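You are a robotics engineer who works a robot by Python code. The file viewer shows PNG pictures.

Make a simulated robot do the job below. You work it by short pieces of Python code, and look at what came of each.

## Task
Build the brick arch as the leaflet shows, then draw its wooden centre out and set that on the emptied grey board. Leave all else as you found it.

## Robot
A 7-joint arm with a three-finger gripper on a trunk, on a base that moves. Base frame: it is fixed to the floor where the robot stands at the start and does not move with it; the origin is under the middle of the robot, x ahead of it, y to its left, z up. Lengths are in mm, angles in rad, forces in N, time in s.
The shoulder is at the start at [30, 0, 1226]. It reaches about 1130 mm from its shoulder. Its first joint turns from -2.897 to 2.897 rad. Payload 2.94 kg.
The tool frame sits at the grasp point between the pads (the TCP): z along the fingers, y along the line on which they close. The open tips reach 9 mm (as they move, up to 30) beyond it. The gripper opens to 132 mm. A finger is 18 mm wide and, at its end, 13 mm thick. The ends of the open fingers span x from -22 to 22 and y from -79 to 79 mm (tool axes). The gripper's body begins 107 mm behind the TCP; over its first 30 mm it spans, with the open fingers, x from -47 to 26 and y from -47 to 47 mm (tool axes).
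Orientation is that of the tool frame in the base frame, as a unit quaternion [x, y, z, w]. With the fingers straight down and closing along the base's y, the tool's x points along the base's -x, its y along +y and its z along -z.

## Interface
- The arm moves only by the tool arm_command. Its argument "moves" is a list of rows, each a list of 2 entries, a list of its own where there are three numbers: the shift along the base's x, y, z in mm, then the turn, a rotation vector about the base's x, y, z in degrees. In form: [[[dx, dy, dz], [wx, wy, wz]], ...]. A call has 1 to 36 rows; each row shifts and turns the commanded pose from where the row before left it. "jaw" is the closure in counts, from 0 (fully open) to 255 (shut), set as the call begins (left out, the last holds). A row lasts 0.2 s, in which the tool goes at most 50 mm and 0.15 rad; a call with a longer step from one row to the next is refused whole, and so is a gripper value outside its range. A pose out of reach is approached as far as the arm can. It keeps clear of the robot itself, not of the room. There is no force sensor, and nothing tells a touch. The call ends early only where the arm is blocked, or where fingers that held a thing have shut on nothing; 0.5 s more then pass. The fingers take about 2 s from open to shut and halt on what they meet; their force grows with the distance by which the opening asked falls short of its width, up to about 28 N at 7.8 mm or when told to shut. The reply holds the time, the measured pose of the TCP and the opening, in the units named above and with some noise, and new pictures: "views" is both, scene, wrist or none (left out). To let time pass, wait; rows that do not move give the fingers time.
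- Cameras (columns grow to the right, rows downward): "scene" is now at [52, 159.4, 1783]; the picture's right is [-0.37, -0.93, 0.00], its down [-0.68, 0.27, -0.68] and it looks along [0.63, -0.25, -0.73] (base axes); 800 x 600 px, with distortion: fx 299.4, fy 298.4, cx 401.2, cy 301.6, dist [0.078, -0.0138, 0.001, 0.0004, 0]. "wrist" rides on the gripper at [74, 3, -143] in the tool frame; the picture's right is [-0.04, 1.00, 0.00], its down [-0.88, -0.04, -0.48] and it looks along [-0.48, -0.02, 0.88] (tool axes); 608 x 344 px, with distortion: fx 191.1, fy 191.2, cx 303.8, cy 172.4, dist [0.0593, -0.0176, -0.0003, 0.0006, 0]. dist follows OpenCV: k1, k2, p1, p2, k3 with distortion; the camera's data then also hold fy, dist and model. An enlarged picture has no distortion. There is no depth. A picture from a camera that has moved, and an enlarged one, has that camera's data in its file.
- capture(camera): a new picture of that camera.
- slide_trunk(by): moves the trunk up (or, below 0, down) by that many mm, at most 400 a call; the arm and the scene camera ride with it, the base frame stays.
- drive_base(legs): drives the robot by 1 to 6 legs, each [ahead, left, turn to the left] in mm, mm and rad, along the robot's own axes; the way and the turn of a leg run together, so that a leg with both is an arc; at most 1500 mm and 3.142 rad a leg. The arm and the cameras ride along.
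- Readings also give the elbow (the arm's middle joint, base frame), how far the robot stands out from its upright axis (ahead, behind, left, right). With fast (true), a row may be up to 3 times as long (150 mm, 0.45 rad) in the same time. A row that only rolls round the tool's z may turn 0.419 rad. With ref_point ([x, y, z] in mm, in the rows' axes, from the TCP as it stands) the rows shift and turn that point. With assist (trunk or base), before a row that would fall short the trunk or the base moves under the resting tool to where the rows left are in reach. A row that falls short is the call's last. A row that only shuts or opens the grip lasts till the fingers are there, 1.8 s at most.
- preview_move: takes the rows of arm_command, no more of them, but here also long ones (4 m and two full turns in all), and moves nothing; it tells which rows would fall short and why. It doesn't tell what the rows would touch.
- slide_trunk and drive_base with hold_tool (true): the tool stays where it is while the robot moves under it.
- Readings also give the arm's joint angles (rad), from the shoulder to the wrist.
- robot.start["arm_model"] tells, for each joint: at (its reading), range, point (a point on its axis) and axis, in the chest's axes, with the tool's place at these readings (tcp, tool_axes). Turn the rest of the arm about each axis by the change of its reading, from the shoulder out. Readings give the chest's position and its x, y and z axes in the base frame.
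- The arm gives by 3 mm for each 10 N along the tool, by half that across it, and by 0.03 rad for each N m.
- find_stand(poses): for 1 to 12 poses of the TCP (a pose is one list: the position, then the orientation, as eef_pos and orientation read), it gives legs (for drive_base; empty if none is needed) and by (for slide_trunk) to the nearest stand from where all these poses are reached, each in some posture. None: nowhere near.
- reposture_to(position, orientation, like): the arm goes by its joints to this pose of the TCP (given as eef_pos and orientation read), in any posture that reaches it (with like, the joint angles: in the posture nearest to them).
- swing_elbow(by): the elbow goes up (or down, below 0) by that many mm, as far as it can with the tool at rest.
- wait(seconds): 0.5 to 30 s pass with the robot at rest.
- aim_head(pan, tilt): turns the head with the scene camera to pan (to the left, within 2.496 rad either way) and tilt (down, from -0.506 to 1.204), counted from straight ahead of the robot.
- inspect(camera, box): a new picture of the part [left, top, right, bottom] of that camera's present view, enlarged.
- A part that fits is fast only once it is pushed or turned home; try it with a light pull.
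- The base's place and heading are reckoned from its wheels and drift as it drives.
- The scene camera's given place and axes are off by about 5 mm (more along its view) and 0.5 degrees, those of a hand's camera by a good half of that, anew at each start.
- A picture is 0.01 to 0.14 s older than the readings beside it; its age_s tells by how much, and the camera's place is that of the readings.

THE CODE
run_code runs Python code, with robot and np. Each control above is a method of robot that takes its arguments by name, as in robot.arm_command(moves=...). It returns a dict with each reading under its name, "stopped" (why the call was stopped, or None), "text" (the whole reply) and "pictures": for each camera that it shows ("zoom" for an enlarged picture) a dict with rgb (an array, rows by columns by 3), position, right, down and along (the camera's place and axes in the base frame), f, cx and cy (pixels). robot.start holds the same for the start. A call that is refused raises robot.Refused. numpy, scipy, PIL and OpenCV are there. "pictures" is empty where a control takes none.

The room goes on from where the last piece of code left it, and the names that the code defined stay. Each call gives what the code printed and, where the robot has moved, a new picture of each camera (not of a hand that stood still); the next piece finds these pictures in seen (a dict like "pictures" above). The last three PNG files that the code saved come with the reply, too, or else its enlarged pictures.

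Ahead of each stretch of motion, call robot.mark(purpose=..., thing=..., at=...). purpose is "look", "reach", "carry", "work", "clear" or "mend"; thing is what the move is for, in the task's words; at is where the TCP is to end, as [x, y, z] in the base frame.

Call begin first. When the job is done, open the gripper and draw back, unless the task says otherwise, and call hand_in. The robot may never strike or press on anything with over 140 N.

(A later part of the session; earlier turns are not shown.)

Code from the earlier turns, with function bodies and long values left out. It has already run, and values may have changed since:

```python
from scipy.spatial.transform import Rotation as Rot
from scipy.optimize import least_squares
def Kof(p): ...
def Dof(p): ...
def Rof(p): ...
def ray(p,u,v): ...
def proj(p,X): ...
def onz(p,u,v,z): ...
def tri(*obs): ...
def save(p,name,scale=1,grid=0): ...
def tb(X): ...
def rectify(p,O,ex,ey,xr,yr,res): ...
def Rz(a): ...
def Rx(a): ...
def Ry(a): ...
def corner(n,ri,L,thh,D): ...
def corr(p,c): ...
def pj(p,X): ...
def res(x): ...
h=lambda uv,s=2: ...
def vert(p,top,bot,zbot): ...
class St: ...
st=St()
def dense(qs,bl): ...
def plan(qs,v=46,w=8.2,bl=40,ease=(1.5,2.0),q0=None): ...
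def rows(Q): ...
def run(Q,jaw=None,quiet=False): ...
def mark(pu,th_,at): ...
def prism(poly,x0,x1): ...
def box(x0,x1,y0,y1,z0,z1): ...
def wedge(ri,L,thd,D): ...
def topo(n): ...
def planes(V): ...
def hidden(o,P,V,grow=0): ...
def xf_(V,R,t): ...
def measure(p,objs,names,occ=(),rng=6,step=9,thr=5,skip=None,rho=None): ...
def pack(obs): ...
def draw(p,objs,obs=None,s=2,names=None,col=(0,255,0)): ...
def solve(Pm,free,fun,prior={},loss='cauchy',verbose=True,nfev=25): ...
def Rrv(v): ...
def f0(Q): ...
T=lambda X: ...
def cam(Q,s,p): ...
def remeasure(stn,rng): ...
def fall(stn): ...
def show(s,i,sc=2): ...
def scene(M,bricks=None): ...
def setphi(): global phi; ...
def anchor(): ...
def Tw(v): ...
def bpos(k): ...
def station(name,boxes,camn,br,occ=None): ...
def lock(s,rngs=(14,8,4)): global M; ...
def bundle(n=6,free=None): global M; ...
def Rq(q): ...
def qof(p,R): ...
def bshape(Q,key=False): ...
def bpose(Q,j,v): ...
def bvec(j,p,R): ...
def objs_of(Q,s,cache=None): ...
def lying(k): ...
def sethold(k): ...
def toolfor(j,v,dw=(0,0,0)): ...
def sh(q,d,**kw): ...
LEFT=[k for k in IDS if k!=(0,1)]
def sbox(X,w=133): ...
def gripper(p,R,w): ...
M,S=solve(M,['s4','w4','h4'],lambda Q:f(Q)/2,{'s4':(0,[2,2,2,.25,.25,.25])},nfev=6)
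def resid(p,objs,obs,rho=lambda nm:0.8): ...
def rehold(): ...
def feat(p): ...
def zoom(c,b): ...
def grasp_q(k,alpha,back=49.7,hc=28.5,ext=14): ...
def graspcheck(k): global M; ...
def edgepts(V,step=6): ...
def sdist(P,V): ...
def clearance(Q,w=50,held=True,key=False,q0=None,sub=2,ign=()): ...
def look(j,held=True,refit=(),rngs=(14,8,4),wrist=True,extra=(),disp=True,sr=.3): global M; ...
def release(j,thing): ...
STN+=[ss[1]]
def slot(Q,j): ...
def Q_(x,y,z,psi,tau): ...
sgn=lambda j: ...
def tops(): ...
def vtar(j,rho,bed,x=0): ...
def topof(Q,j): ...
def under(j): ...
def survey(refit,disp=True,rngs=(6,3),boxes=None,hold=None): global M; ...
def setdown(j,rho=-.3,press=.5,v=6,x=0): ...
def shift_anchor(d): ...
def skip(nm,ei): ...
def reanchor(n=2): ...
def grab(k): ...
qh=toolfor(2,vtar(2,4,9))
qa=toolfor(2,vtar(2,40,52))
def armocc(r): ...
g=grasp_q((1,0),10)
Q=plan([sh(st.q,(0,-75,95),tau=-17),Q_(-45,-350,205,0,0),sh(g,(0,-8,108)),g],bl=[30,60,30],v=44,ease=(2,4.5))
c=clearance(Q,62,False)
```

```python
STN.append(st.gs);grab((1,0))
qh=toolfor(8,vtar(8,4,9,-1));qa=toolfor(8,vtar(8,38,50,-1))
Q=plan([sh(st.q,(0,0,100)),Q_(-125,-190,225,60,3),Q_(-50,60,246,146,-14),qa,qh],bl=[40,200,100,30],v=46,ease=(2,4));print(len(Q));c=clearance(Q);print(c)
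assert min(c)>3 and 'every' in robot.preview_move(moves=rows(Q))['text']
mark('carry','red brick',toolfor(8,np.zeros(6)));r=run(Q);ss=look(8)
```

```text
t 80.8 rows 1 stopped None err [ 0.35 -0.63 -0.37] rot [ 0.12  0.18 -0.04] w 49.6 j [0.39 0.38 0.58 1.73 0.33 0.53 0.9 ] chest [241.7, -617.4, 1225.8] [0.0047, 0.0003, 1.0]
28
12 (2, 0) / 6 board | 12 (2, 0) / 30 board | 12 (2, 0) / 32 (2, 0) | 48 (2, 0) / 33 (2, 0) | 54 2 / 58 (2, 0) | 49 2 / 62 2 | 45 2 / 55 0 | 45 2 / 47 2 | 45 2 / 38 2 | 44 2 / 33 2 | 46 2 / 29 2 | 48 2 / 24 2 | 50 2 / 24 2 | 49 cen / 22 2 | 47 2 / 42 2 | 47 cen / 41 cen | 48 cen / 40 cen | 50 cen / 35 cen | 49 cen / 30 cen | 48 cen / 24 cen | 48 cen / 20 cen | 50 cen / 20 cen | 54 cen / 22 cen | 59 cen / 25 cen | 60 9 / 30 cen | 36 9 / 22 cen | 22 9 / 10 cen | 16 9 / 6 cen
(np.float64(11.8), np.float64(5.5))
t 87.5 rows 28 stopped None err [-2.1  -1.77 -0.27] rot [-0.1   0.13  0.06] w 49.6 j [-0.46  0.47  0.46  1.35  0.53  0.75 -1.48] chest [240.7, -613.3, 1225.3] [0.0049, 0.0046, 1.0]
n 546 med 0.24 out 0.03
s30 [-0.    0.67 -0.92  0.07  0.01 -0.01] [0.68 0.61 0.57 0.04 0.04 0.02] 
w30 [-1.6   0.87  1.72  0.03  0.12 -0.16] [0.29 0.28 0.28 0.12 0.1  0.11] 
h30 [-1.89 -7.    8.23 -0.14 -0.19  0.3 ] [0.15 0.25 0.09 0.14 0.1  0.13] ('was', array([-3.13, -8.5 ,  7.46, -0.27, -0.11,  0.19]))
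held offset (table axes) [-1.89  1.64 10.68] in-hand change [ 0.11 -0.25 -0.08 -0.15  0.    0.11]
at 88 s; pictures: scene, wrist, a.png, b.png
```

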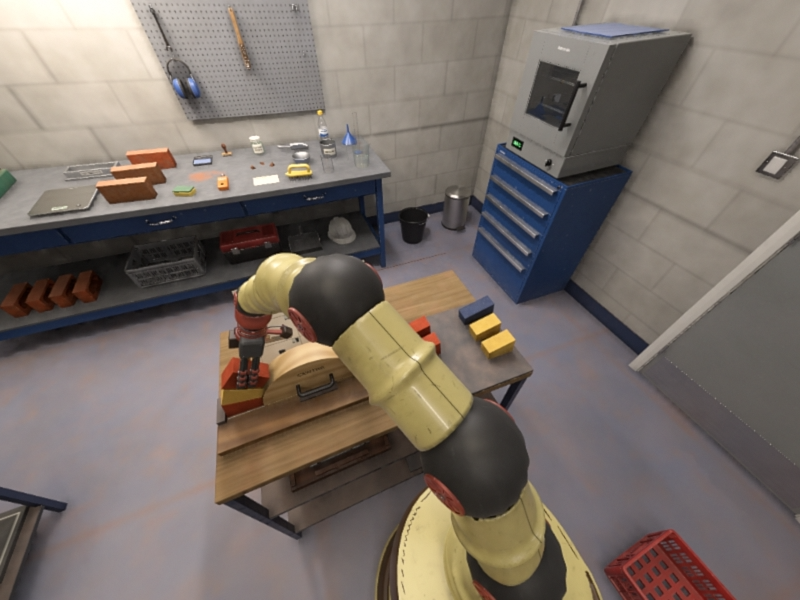

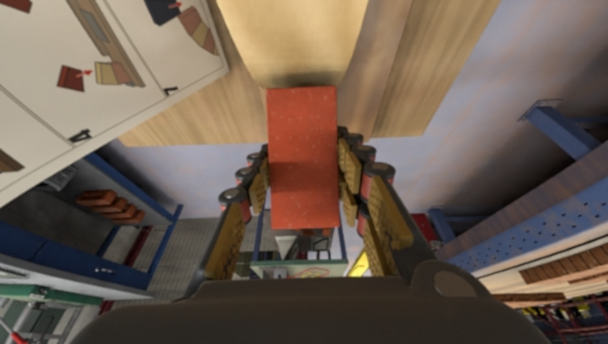

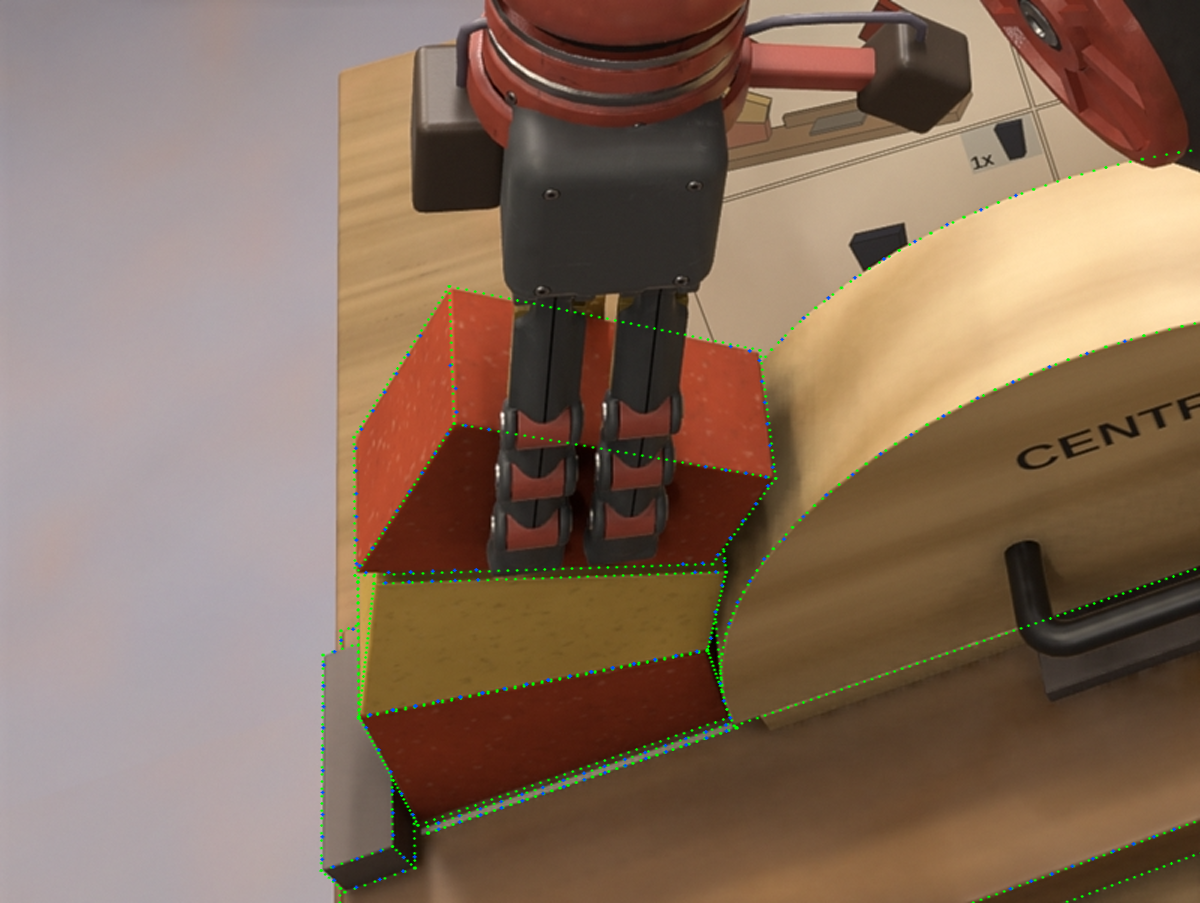

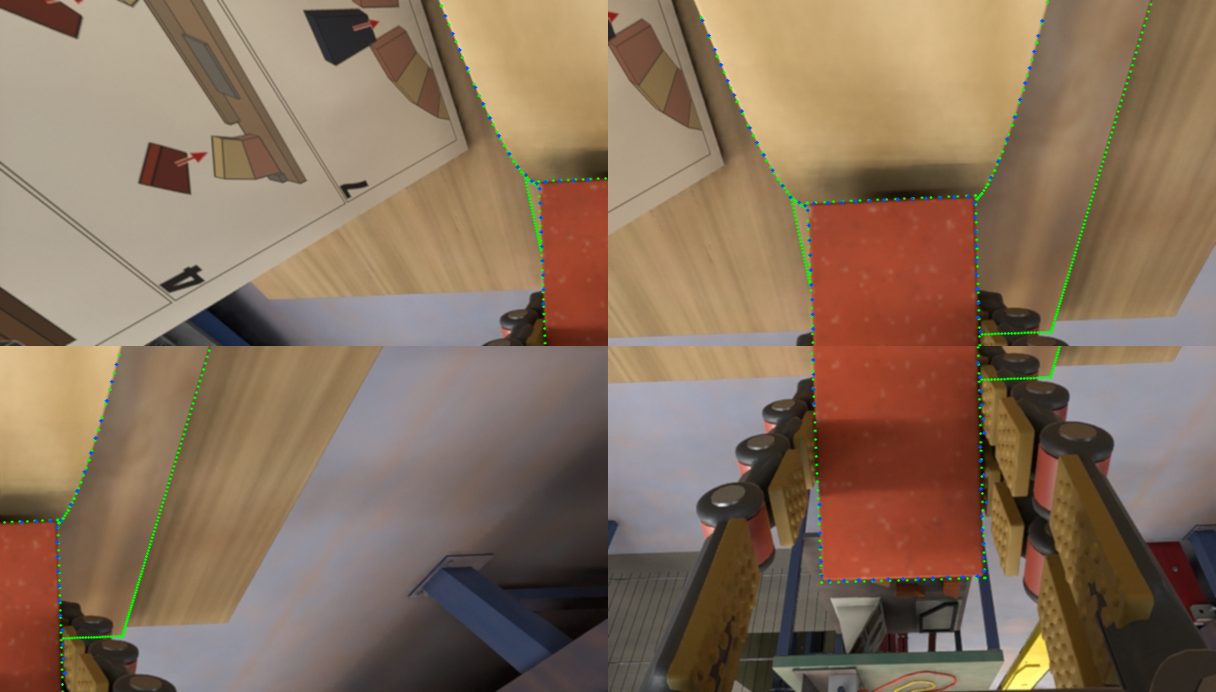

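```python
STN.append(st.ss[1])
if setdown(8,rho=-.5,x=-.3):
    release(8,'red brick');look(8,held=False,refit=[8]);tops()
```

```text
t 88.5 rows 4 stopped None err [-1.87  0.04 -0.57] rot [-0.01  0.06 -0.12] w 49.6 j [-0.46  0.48  0.47  1.35  0.55  0.73 -1.49] chest [240.6, -613.1, 1225.3] [0.0049, 0.0048, 1.0]
n 552 med 0.24 out 0.02
s31 [ 0.27  0.69 -0.8   0.07  0.   -0.  ] [0.69 0.62 0.58 0.04 0.04 0.02] 
w31 [-1.54  2.03  0.8   0.06  0.2  -0.15] [0.26 0.25 0.28 0.12 0.1  0.11] 
h31 [-0.4  -0.1   0.77  0.07  0.22 -0.18] [0.15 0.26 0.1  0.14 0.11 0.12] ('was', array([-1.37, -0.47, -0.89, -0.01,  0.32, -0.34]))
held offset (table axes) [-0.4   0.51  0.58] in-hand change [ 0.12 -0.25 -0.1  -0.15 -0.02  0.08]
==> x -0.4 rad 0.8 gap 0.4 [ 0.07  0.22 -0.18]
t 89.5 rows 1 stopped None err [-1.29  0.44 -0.97] rot [-0.18  0.06 -0.05] w 65.9 j [-0.46  0.49  0.46  1.34  0.54  0.73 -1.49] chest [240.4, -612.3, 1225.9] [0.0045, 0.0043, 1.0]
n 508 med 0.24 out 0.03
s32 [ 0.21  0.5  -0.83  0.05  0.    0.  ] [0.69 0.6  0.59 0.04 0.04 0.02] 
w32 [-2.42  1.99  0.41  0.16  0.04 -0.14] [0.27 0.26 0.28 0.13 0.11 0.11] 
b8_32 [-0.49 -0.15 -0.87  0.07 -0.12 -0.09] [0.14 0.25 0.1  0.15 0.11 0.18] ('was', array([-0.4 , -0.1 ,  0.77,  0.  ,  0.22,  0.  ]))
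0 x -0.1 rad -0.9 bed -0.0 top 0.3 rot [ 0.03  0.25 -0.36]
1 x -0.1 rad -0.6 bed 0.2 top 0.4 rot [-0.18  0.13 -0.58]
2 x -0.1 rad -1.1 bed 0.4 top 0.7 rot [ 0.02 -0.1   0.16]
8 x -0.5 rad -0.9 bed 0.0 top 0.3 rot [ 0.07 -0.12 -0.09]
9 x 0.4 rad 0.4 bed -0.1 top -0.2 rot [-0.04 -0.26  0.06]
10 x 0.5 rad 0.4 bed 0.0 top -0.1 rot [ 0.03 -0.37  0.43]
at 90 s; pictures: scene, wrist, a.png, b.png
```

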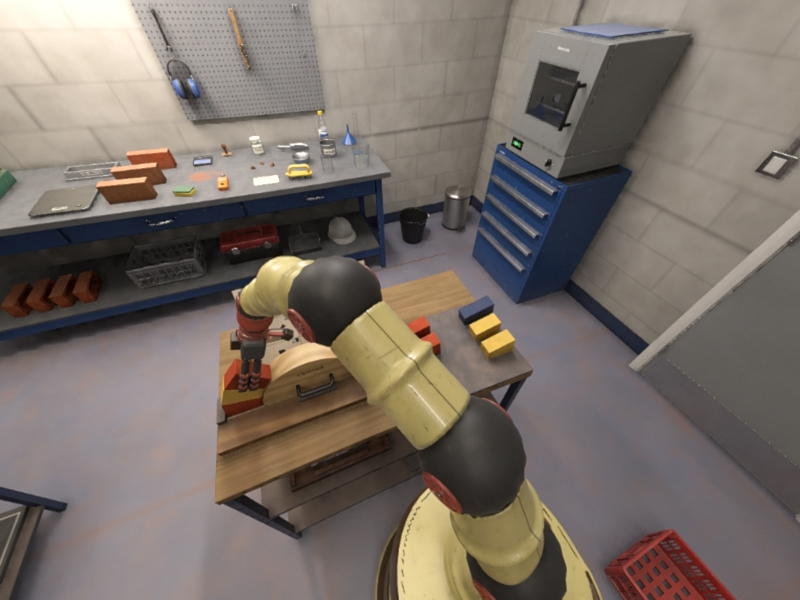

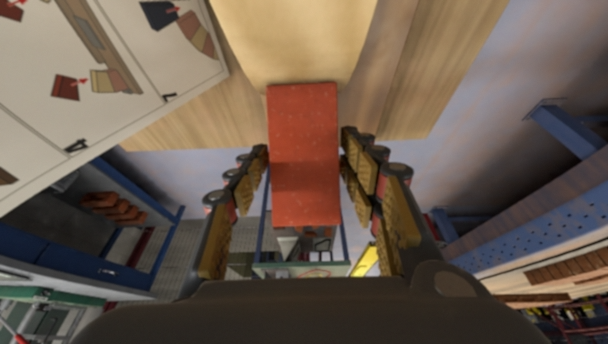

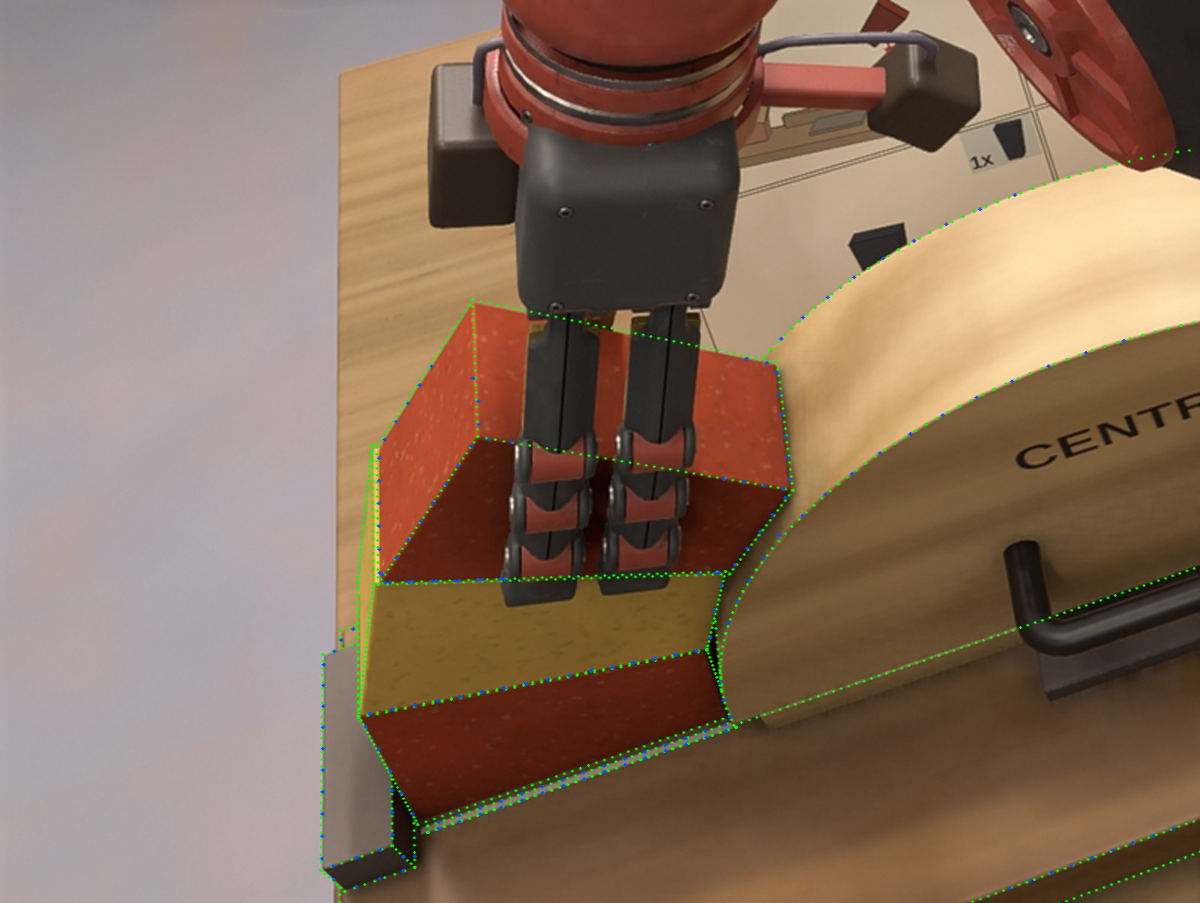

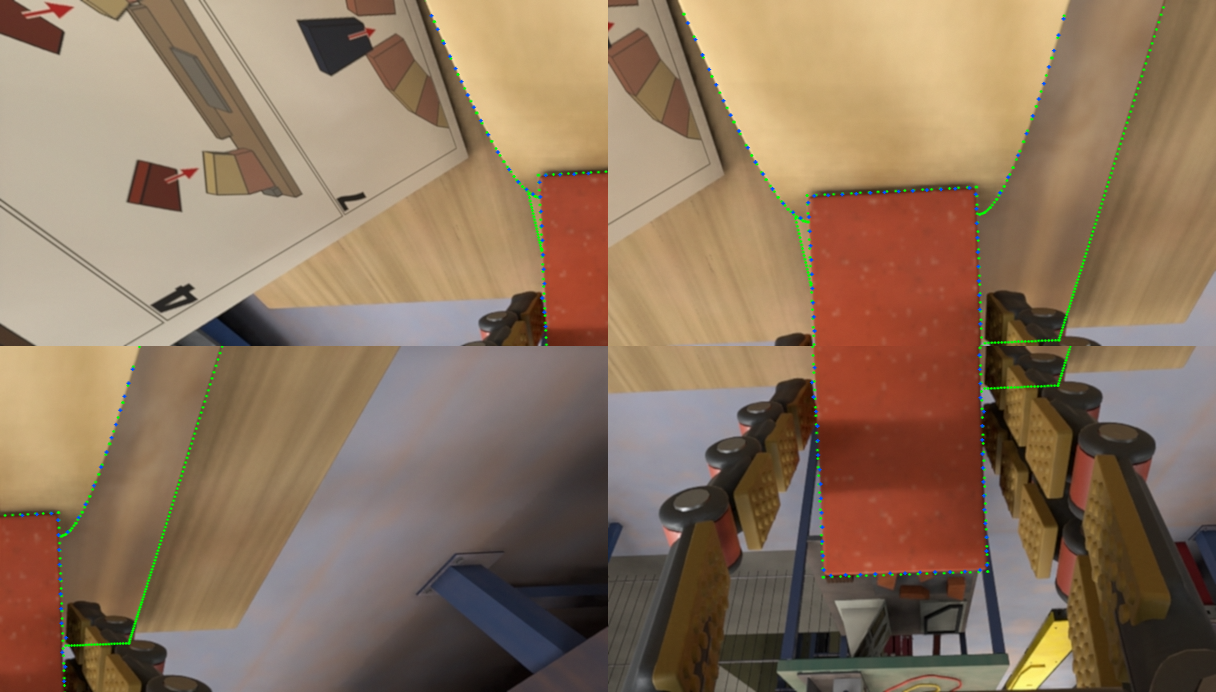

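```python
g=grasp_q((1,2),22,hc=30)
Q=plan([sh(st.q,(0,-10,100),tau=-20),Q_(-50,40,256,148,-12),Q_(-110,-260,250,60,8),sh(g,(0,10,104)),g],bl=[28,100,170,35],v=46,ease=(2,4.5));print(len(Q));c=clearance(Q,62,False);print(c)
assert c[0]>2.5 and 'every' in robot.preview_move(moves=rows(Q))['text']
mark('reach','yellow brick',g);r=run(Q,jaw=132);s=graspcheck((1,2));survey([0,1,2,8,9,10],disp=False)
```

```text
31
4 8 | 4 8 | 5 8 | 22 8 | 39 8 | 55 8 | 63 cen | 61 cen | 61 cen | 62 cen | 56 2 | 37 2 | 29 2 | 41 2 | 42 2 | 38 2 | 36 2 | 38 2 | 48 1 | 69 1 | 86 0 | 91 (2, 0) | 69 (2, 0) | 64 (2, 0) | 73 (2, 0) | 60 (2, 2) | 21 (1, 2) | 3 (1, 2) | 3 (1, 2) | 3 (1, 2) | 3 (1, 2)
(np.float64(3.4), 999)
t 96.8 rows 31 stopped None err [-0.1   1.2   0.24] rot [-0.14 -0.1   0.33] w 62.6 j [0.81 0.73 0.43 1.26 0.31 1.02 0.56] chest [241.4, -619.8, 1227.0] [0.005, -0.002, 1.0]
w33 [ 2.17 -0.16 -0.69 -0.    0.07  0.  ]
brick in camera [  0.46 -16.31 168.98] in tool [ 2.01  2.42 15.16]
s34 [-0.42  0.52 -0.29  0.04  0.03  0.01]
0 x -0.1 rad -1.0 bed -0.0 top 0.3 rot [ 0.04  0.29 -0.38]
1 x -0.1 rad -0.5 bed 0.3 top 0.4 rot [-0.19  0.15 -0.74]
2 x -0.1 rad -1.1 bed 0.4 top 0.7 rot [ 0.02 -0.1   0.24]
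8 x -0.4 rad -0.9 bed -0.4 top -0.2 rot [-0.11 -0.04 -0.25]
9 x 0.4 rad 0.6 bed -0.2 top -0.4 rot [-0.01 -0.21  0.02]
10 x 0.5 rad 0.5 bed -0.0 top -0.2 rot [ 0.03 -0.37  0.43]
at 97 s; pictures: scene, wrist, a.png
```

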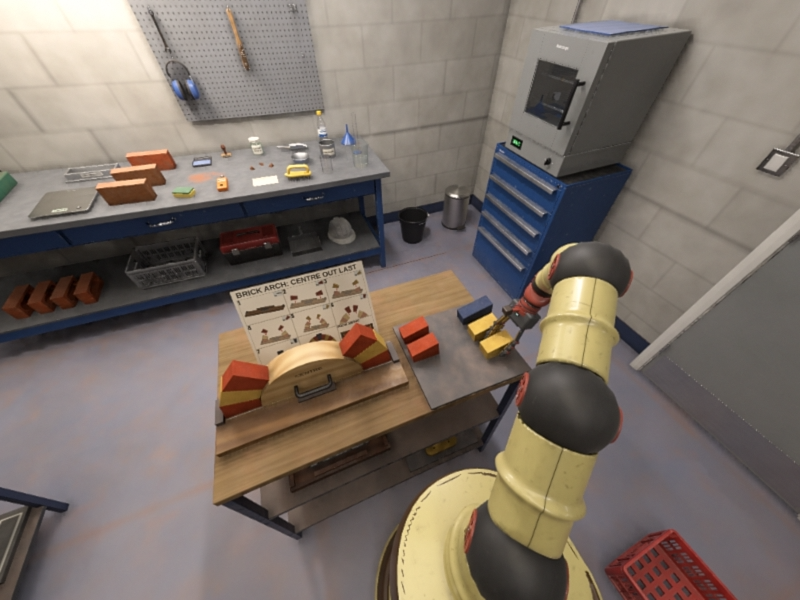

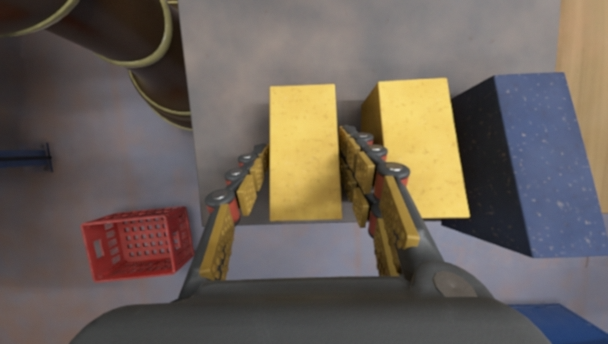

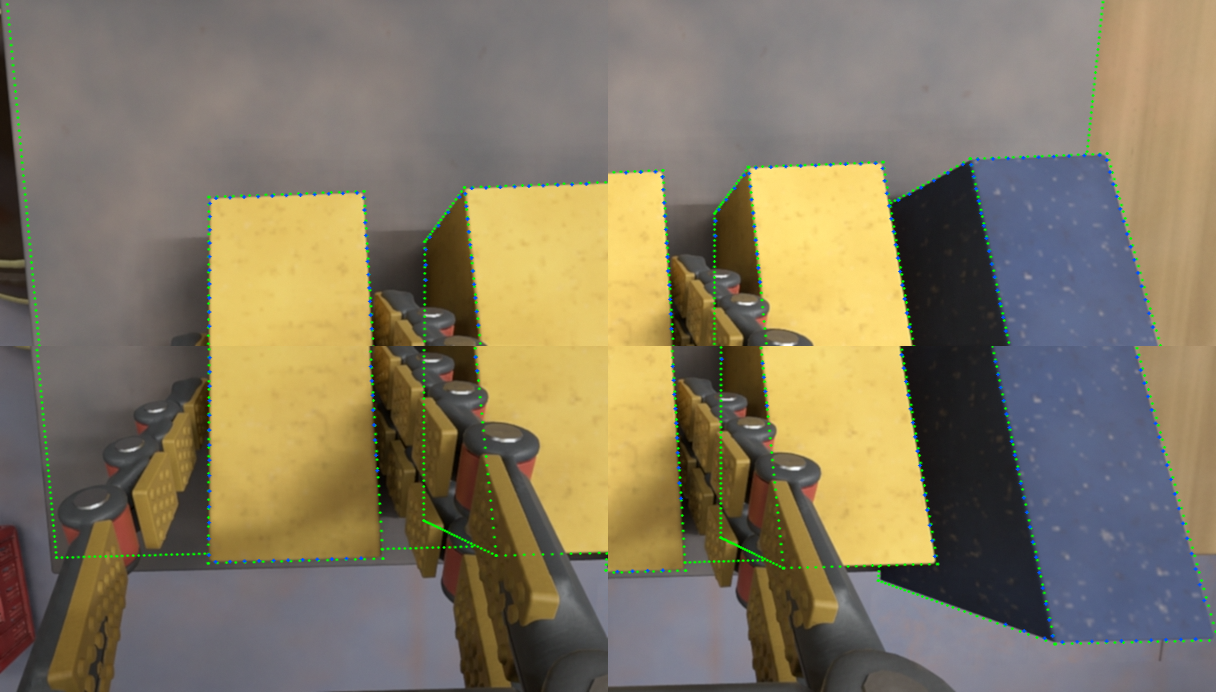

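```python
STN.append(st.gs)
def cam_in_table(s):
    pc=cam(M,s,s['v'][0]);R=Rz(np.radians(M['O'][3]));return R.T@(pc['position']-M['O'][:3]),Rof(pc)@R
def cvec(p,pos,Rc):
    R=Rof(p);return np.r_[R@(pos-p['position']),np.degrees(Rot.from_matrix((Rc@R.T).T).as_rotvec())]
def handeye(stn,svs):
    global M
    al=stn+svs;ct={s['k']:cam_in_table(s) for s in al};ws=[s for s in stn if s['c']=='cw']
    def cv_(s,Ov):
        R=Rz(np.radians(Ov[3]));return cvec(s['v'][0],Ov[:3]+R@ct[s['k']][0],ct[s['k']][1]@R.T)
    f=lambda x:np.concatenate([(cv_(s,x[:4])-x[4:])/[1,1,1,.15,.15,.15] for s in ws])
    so=least_squares(f,np.r_[M['O'],M['cw']]);x=so.x;print('dO',x[:4]-M['O'],'cw',x[4:],'sd',np.sqrt(np.diag(np.linalg.inv(so.jac.T@so.jac))),f(x).std())
    M['zb']+=x[2]-M['O'][2];M['O']=x[:4].copy();M['cw']=x[4:].copy();M['cs']=np.mean([cv_(s,M['O']) for s in svs],0)
    for s in al:M[s['k']]=cv_(s,M['O'])-M[s['c']]
    print('cs',M['cs']);setphi()
handeye(STN,[st.sv])
grab((1,2))
qh=toolfor(3,vtar(3,5,8));qa=toolfor(3,vtar(3,45,40))
Q=plan([sh(st.q,(0,0,90)),Q_(-12,-250,305,0,-15),qa,qh],bl=[40,90,30],v=44,ease=(2,4));print(len(Q));c=clearance(Q);print(c)
assert min(c)>3
mark('carry','yellow brick',toolfor(3,np.zeros(6)));r=run(Q);ss=look(3)
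```

```text
dO [-0.58 -0.76 -2.35 -0.12] cw [ 0.09  3.49  5.74 -0.08  0.06 -0.1 ] sd [0.34 0.29 1.32 0.07 0.36 0.76 1.13 0.04 0.05 0.07] 0.6754910382401587
cs [-0.87 -1.66 -0.5   0.22 -0.03  0.15]
t 98.3 rows 1 stopped None err [-1.45  0.54 -0.46] rot [ 0.03 -0.02 -0.15] w 49.7 j [0.81 0.74 0.43 1.25 0.31 1.02 0.56] chest [241.1, -619.4, 1227.0] [0.0048, -0.0017, 1.0]
19
11 (2, 2) / 6 board | 11 (2, 2) / 29 board | 10 (2, 2) / 30 (2, 2) | 47 (2, 2) / 31 (2, 2) | 78 (3, 2) / 64 (2, 2) | 74 (3, 0) / 50 (2, 0) | 77 (3, 0) / 61 (2, 0) | 96 (3, 0) / 87 (2, 0) | 125 (2, 0) / 107 0 | 116 0 / 91 0 | 110 1 / 81 1 | 79 1 / 60 1 | 70 2 / 44 2 | 34 2 / 14 2 | 29 2 / 10 2 | 31 2 / 24 2 | 30 2 / 23 2 | 19 2 / 11 2 | 15 2 / 6 cen
(np.float64(9.7), np.float64(6.4))
t 103.3 rows 19 stopped None err [-1.88 -1.08  1.27] rot [0.16 0.06 0.21] w 49.7 j [-0.41  0.44  0.39  1.44 -0.48  1.13  2.24] chest [242.0, -614.0, 1225.2] [0.005, 0.0038, 1.0]
n 437 med 0.25 out 0.03
s35 [-0.28  0.14 -0.19  0.02  0.01 -0.04] [0.73 0.66 0.62 0.04 0.04 0.02] 
w35 [-0.18  0.48  0.38  0.03  0.12  0.02] [0.44 0.18 0.26 0.05 0.08 0.17] 
h35 [-1.5   8.14  5.97  0.15  0.08  0.09] [0.2  0.26 0.13 0.13 0.18 0.13] ('was', array([-1.81,  8.92,  5.58,  0.19, -0.06, -0.01]))
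held offset (table axes) [-1.5   3.62  9.42] in-hand change [ 0.15  0.02  0.39 -0.06 -0.02 -0.16]
at 103 s; pictures: scene, wrist, a.png, b.png
```

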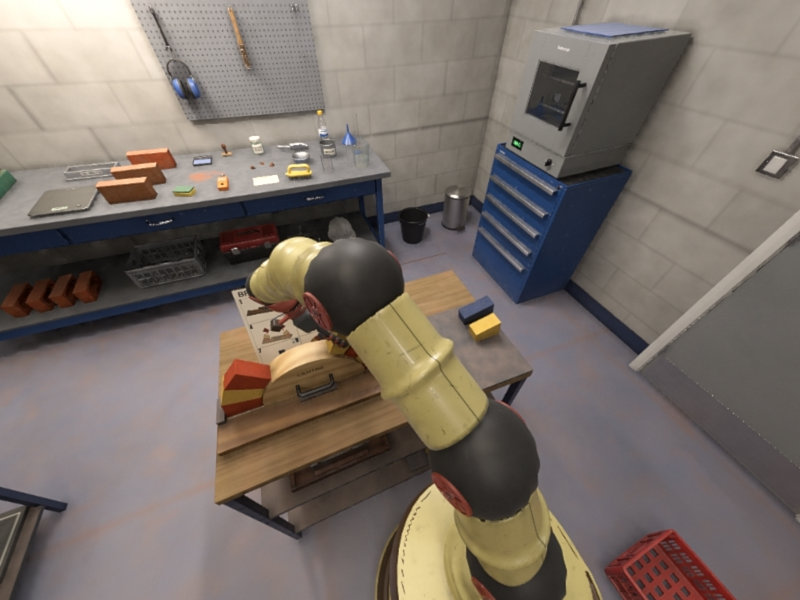

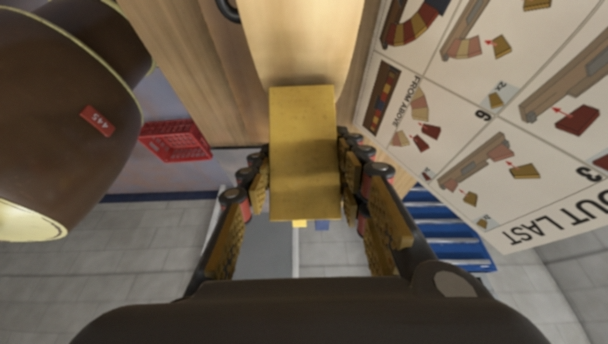

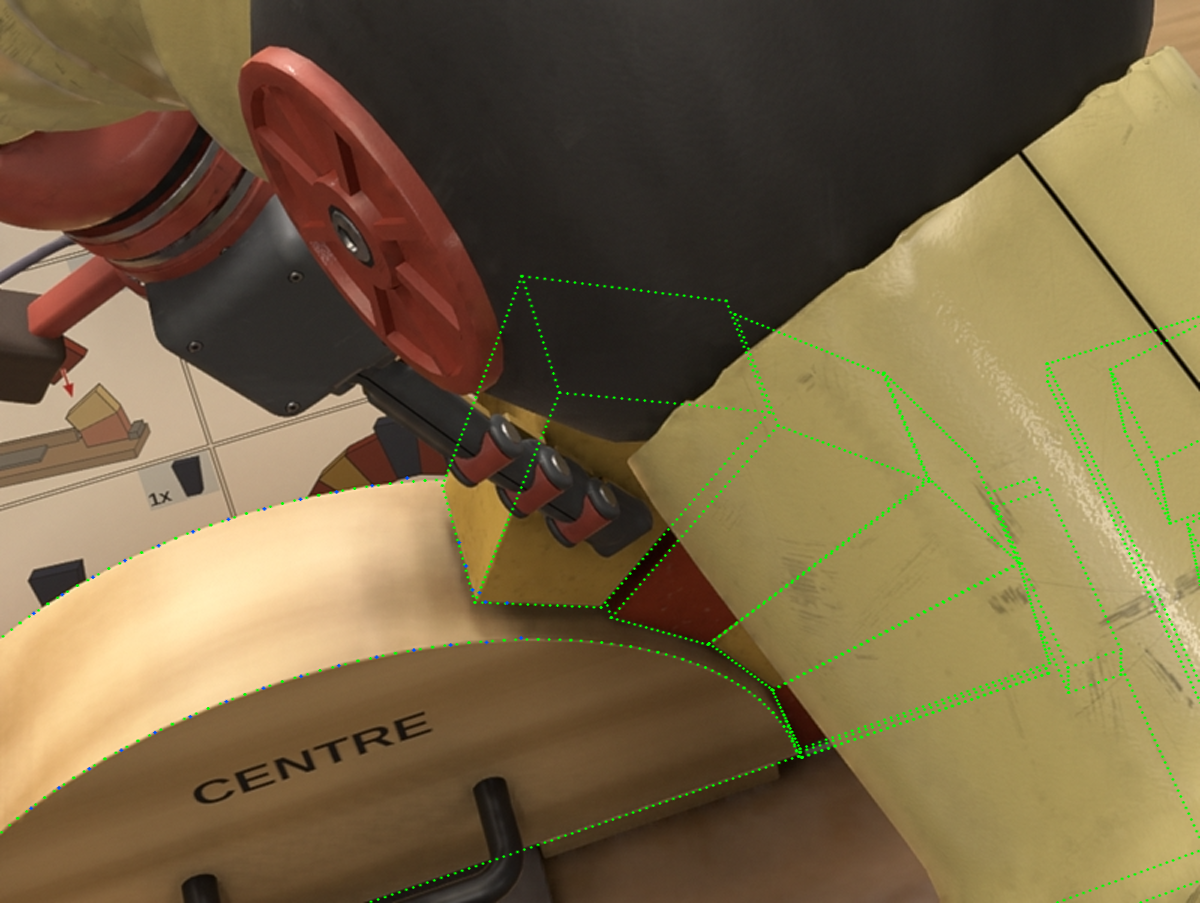

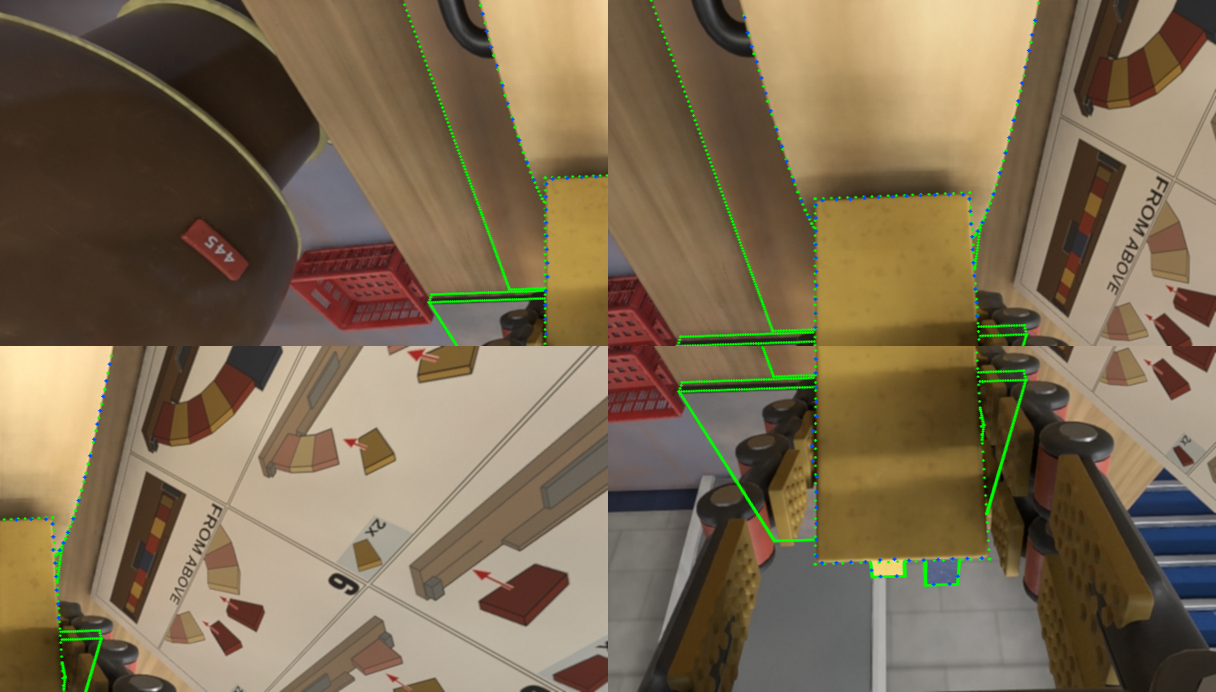

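```python
STN.append(st.ss[1])
if setdown(3,rho=-.7,press=.2,x=-.2):
    release(3,'yellow brick');look(3,held=False,refit=[3]);tops()
```

```text
t 104.2 rows 3 stopped None err [-1.21  0.21  2.47] rot [0.23 0.   0.35] w 49.7 j [-0.41  0.45  0.39  1.43 -0.48  1.11  2.25] chest [242.0, -613.8, 1225.2] [0.005, 0.004, 1.0]
n 440 med 0.25 out 0.03
s36 [-0.3   0.09 -0.15  0.03  0.   -0.03] [0.73 0.66 0.62 0.04 0.04 0.02] 
w36 [ 0.67  0.24  0.2  -0.09  0.01 -0.04] [0.42 0.17 0.25 0.04 0.08 0.17] 
h36 [ 0.91  0.47 -0.53  0.05  0.09  0.02] [0.18 0.26 0.12 0.13 0.18 0.12] ('was', array([ 0.09,  1.26, -1.11,  0.22, -0.1 ,  0.02]))
held offset (table axes) [ 0.91  0.68 -0.19] in-hand change [ 0.15  0.07  0.53 -0.08 -0.01 -0.14]
==> x 0.9 rad -0.5 gap -0.3 [0.05 0.09 0.02]
t 105.2 rows 1 stopped None err [ 1.   -1.03  0.27] rot [ 0.06 -0.06  0.03] w 65.7 j [-0.41  0.46  0.39  1.42 -0.48  1.12  2.25] chest [241.1, -613.9, 1225.3] [0.0046, 0.0037, 1.0]
n 408 med 0.23 out 0.03
s37 [-0.18  0.1  -0.21  0.03  0.   -0.03] [0.73 0.66 0.62 0.04 0.04 0.02] 
w37 [-0.47 -0.45 -0.01  0.01  0.09 -0.11] [0.41 0.17 0.28 0.05 0.08 0.17] 
b3_37 [ 1.39  0.48 -1.09  0.04 -0.04 -0.07] [0.21 0.29 0.13 0.18 0.18 0.24] ('was', array([ 0.91,  0.47, -0.53,  0.  ,  0.09,  0.  ]))
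0 x -0.1 rad -1.0 bed -0.0 top 0.3 rot [ 0.04  0.29 -0.38]
1 x -0.1 rad -0.5 bed 0.3 top 0.4 rot [-0.19  0.15 -0.74]
2 x -0.1 rad -1.1 bed 0.4 top 0.7 rot [ 0.02 -0.1   0.24]
3 x 1.4 rad -1.1 bed 0.3 top 0.6 rot [ 0.04 -0.04 -0.07]
8 x -0.4 rad -0.9 bed -0.4 top -0.2 rot [-0.11 -0.04 -0.25]
9 x 0.4 rad 0.6 bed -0.2 top -0.4 rot [-0.01 -0.21  0.02]
10 x 0.5 rad 0.5 bed -0.0 top -0.2 rot [ 0.03 -0.37  0.43]
at 105 s; pictures: scene, wrist, a.png, b.png
```

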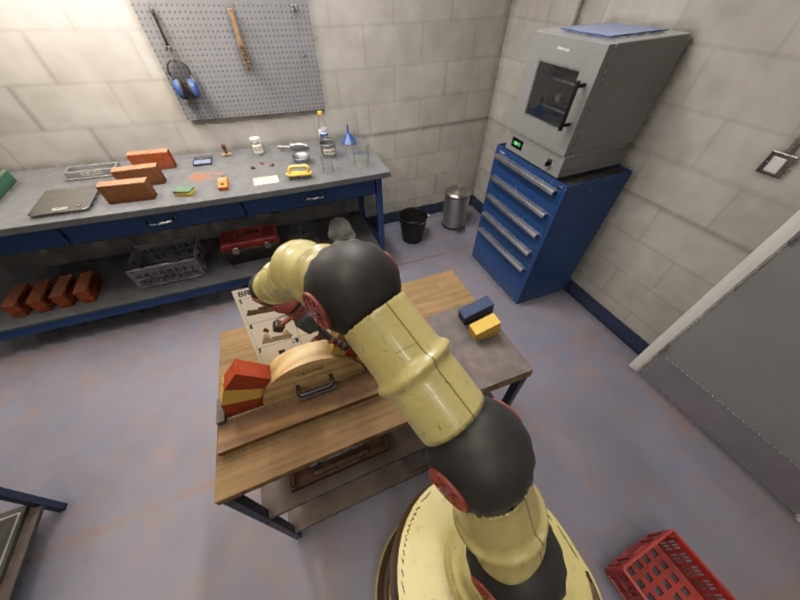

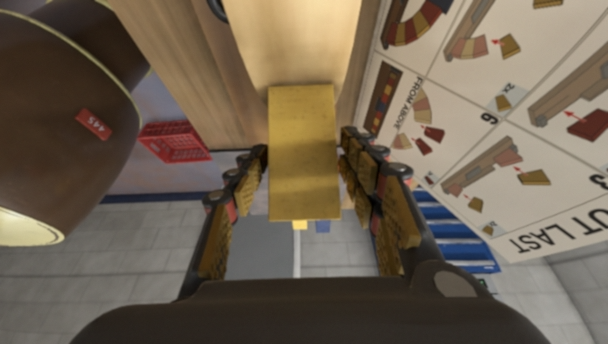

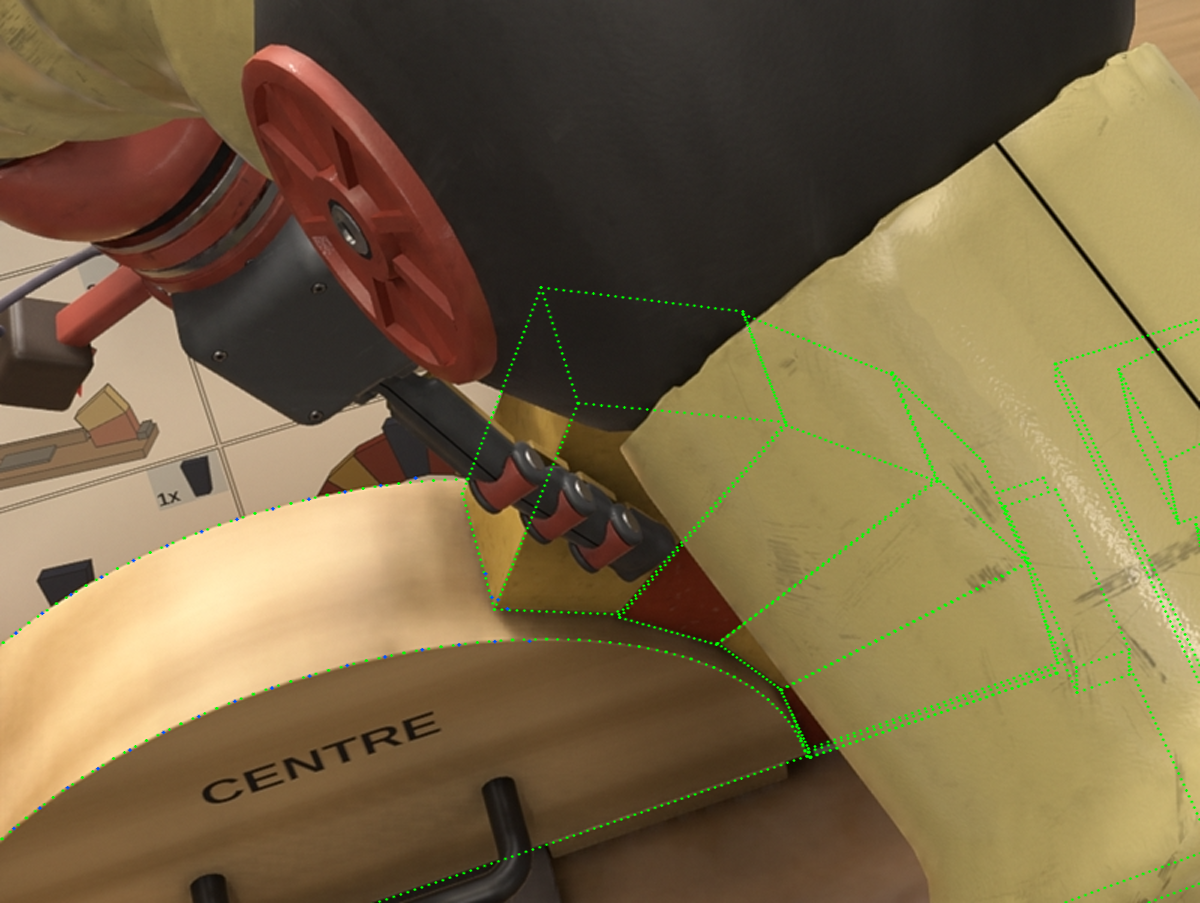

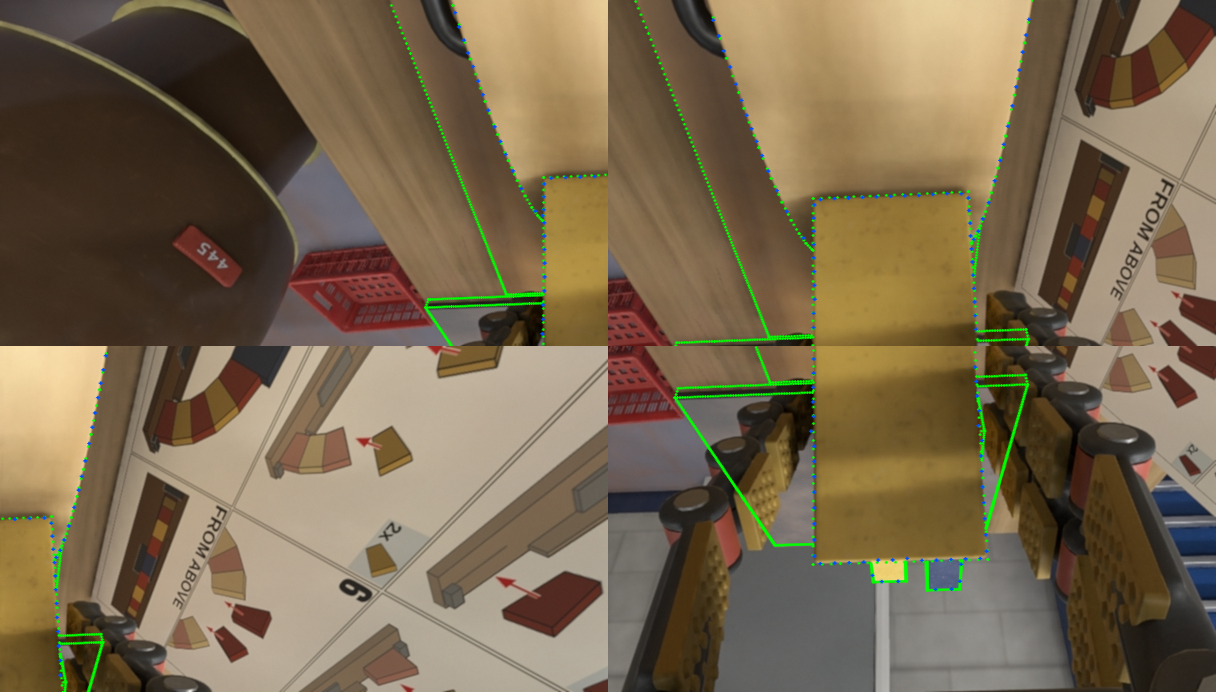

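```python
g=grasp_q((2,2),22,hc=30)
Q=plan([sh(st.q,(0,-60,95),tau=-20),Q_(-8,-330,250,0,-3),sh(g,(0,10,104)),g],bl=[35,90,35],v=46,ease=(2,4.5));print(len(Q));c=clearance(Q,62,False);print(c)
assert c[0]>1.5 and 'every' in robot.preview_move(moves=rows(Q))['text']
mark('reach','yellow brick',g);r=run(Q,jaw=132);s=graspcheck((2,2));survey([0,1,2,3,8,9,10],disp=False)
```

```text
19
5 3 | 6 3 | 6 3 | 26 3 | 48 2 | 62 1 | 77 3 | 97 3 | 121 0 | 96 (3, 0) | 75 (2, 0) | 72 (2, 0) | 85 (3, 2) | 58 (3, 2) | 18 (3, 2) | 3 (2, 2) | 3 (2, 2) | 3 (2, 2) | 3 (2, 2)
(np.float64(3.4), 999)
t 110.2 rows 19 stopped None err [ 0.81 -0.57  0.69] rot [ 0.1  -0.11 -0.05] w 62.4 j [0.73 0.89 0.35 1.07 0.32 1.12 0.66] chest [242.0, -619.9, 1226.3] [0.0056, -0.0019, 1.0]
w38 [ 0.33  0.39  0.08 -0.05  0.12 -0.01]
brick in camera [  1.89 -16.41 167.2 ] in tool [ 3.43  1.45 16.26]
s39 [-0.07  0.2   0.03  0.01 -0.    0.  ]
0 x -0.2 rad -1.0 bed 0.0 top 0.3 rot [ 0.04  0.3  -0.39]
1 x -0.2 rad -0.5 bed 0.3 top 0.5 rot [-0.19  0.17 -0.82]
2 x 0.3 rad -1.6 bed 0.5 top 0.9 rot [-0.26 -0.07 -0.37]
3 x 0.9 rad -0.9 bed 0.9 top 1.2 rot [-0.15 -0.13 -0.07]
8 x -0.4 rad -0.9 bed -0.4 top -0.2 rot [-0.11 -0.02 -0.32]
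9 x 0.4 rad 0.6 bed -0.2 top -0.4 rot [-0.01 -0.2  -0.02]
10 x 0.5 rad 0.5 bed -0.0 top -0.2 rot [ 0.03 -0.36  0.44]
at 110 s; pictures: scene, wrist, a.png
```

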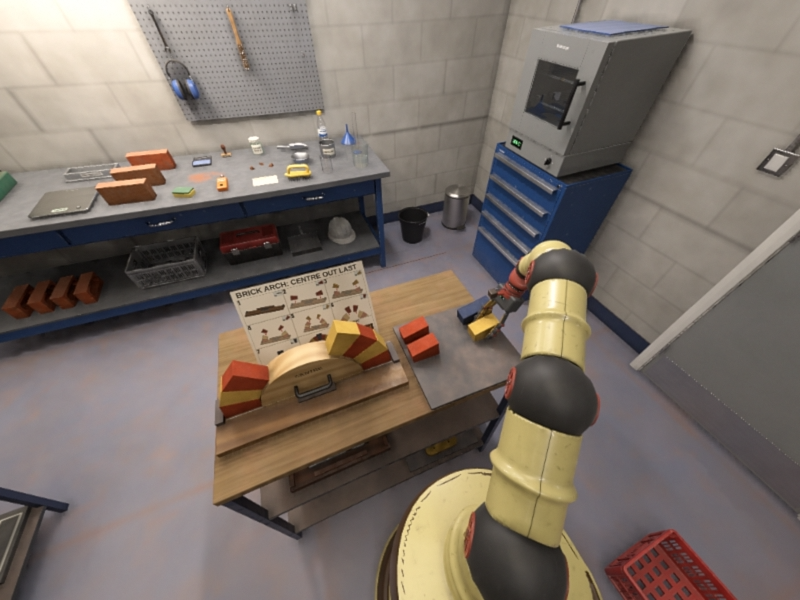

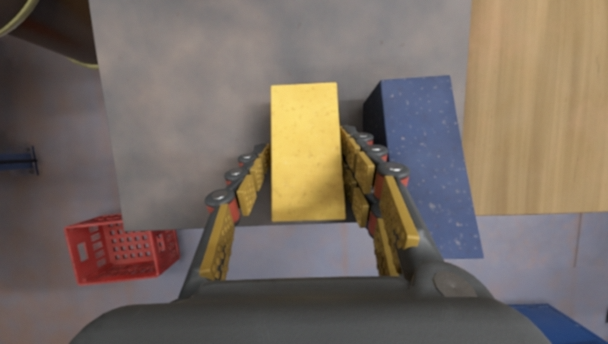

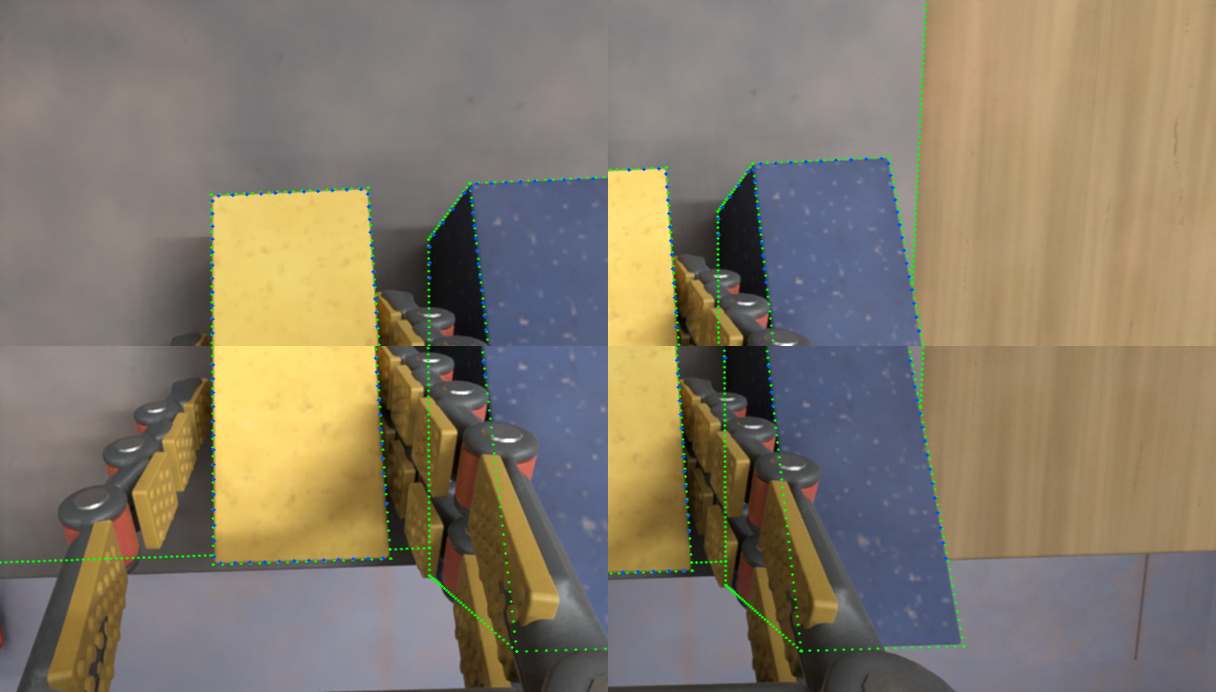

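```python
BIAS=np.array([-1.,0,0]);STN.append(st.gs);grab((2,2))
qh=toolfor(7,vtar(7,5,8));qa=toolfor(7,vtar(7,35,45))
Q=plan([sh(st.q,(0,0,95)),Q_(-135,-260,255,56,5),Q_(-95,-30,285,132,-17),qa,qh],bl=[40,200,100,30],v=46,ease=(2,4));print(len(Q));c=clearance(Q);print(c)
assert min(c)>3 and 'every' in robot.preview_move(moves=rows(Q))['text']
mark('carry','yellow brick',toolfor(7,np.zeros(6)));r=run(Q);ss=look(7)
```

```text
t 111.5 rows 1 stopped None err [ 1.15 -0.94  0.99] rot [ 0.1  -0.11 -0.05] w 49.6 j [0.73 0.89 0.35 1.07 0.32 1.12 0.66] chest [242.2, -620.3, 1226.3] [0.0058, -0.0022, 1.0]
30
11 (3, 2) / 6 board | 11 (3, 2) / 30 board | 13 (3, 2) / 34 (3, 2) | 46 (3, 2) / 38 (3, 2) | 75 (3, 2) / 61 (3, 2) | 64 (2, 0) / 47 (2, 0) | 64 (3, 0) / 54 (2, 0) | 81 (2, 0) / 71 (2, 0) | 92 0 / 88 0 | 78 3 / 81 0 | 66 3 / 76 1 | 53 3 / 59 3 | 55 2 / 50 3 | 60 2 / 40 2 | 64 2 / 34 2 | 66 3 / 32 3 | 66 3 / 26 3 | 55 3 / 20 3 | 43 3 / 20 3 | 31 3 / 34 3 | 30 3 / 43 3 | 44 3 / 45 3 | 67 3 / 43 cen | 71 cen / 37 cen | 68 cen / 33 cen | 65 cen / 32 cen | 56 8 / 32 cen | 34 8 / 23 cen | 20 8 / 11 cen | 14 8 / 6 cen
(np.float64(11.4), np.float64(6.5))
t 118.7 rows 30 stopped None err [-2.28  1.15 -2.05] rot [-0.12  0.24  0.05] w 49.6 j [-0.36  0.34  0.56  1.36  0.63  0.81 -1.63] chest [242.1, -612.3, 1225.2] [0.0048, 0.0041, 1.0]
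n 638 med 0.2 out 0.03
s40 [-0.79  0.84 -0.52  0.05  0.03 -0.02] [0.56 0.53 0.47 0.03 0.03 0.02] 
w40 [-0.76 -0.14  1.88  0.06  0.12 -0.23] [0.3  0.32 0.22 0.13 0.1  0.09] 
h40 [-1.3  -4.1   6.55  0.12 -0.26  0.01] [0.13 0.17 0.12 0.13 0.09 0.13] ('was', array([-1.8 , -6.  ,  7.59,  0.07,  0.02, -0.14]))
held offset (table axes) [-1.3   0.09  7.73] in-hand change [-0.02 -0.64  0.08 -0.11  0.02 -0.05]
at 119 s; pictures: scene, wrist, a.png, b.png
```

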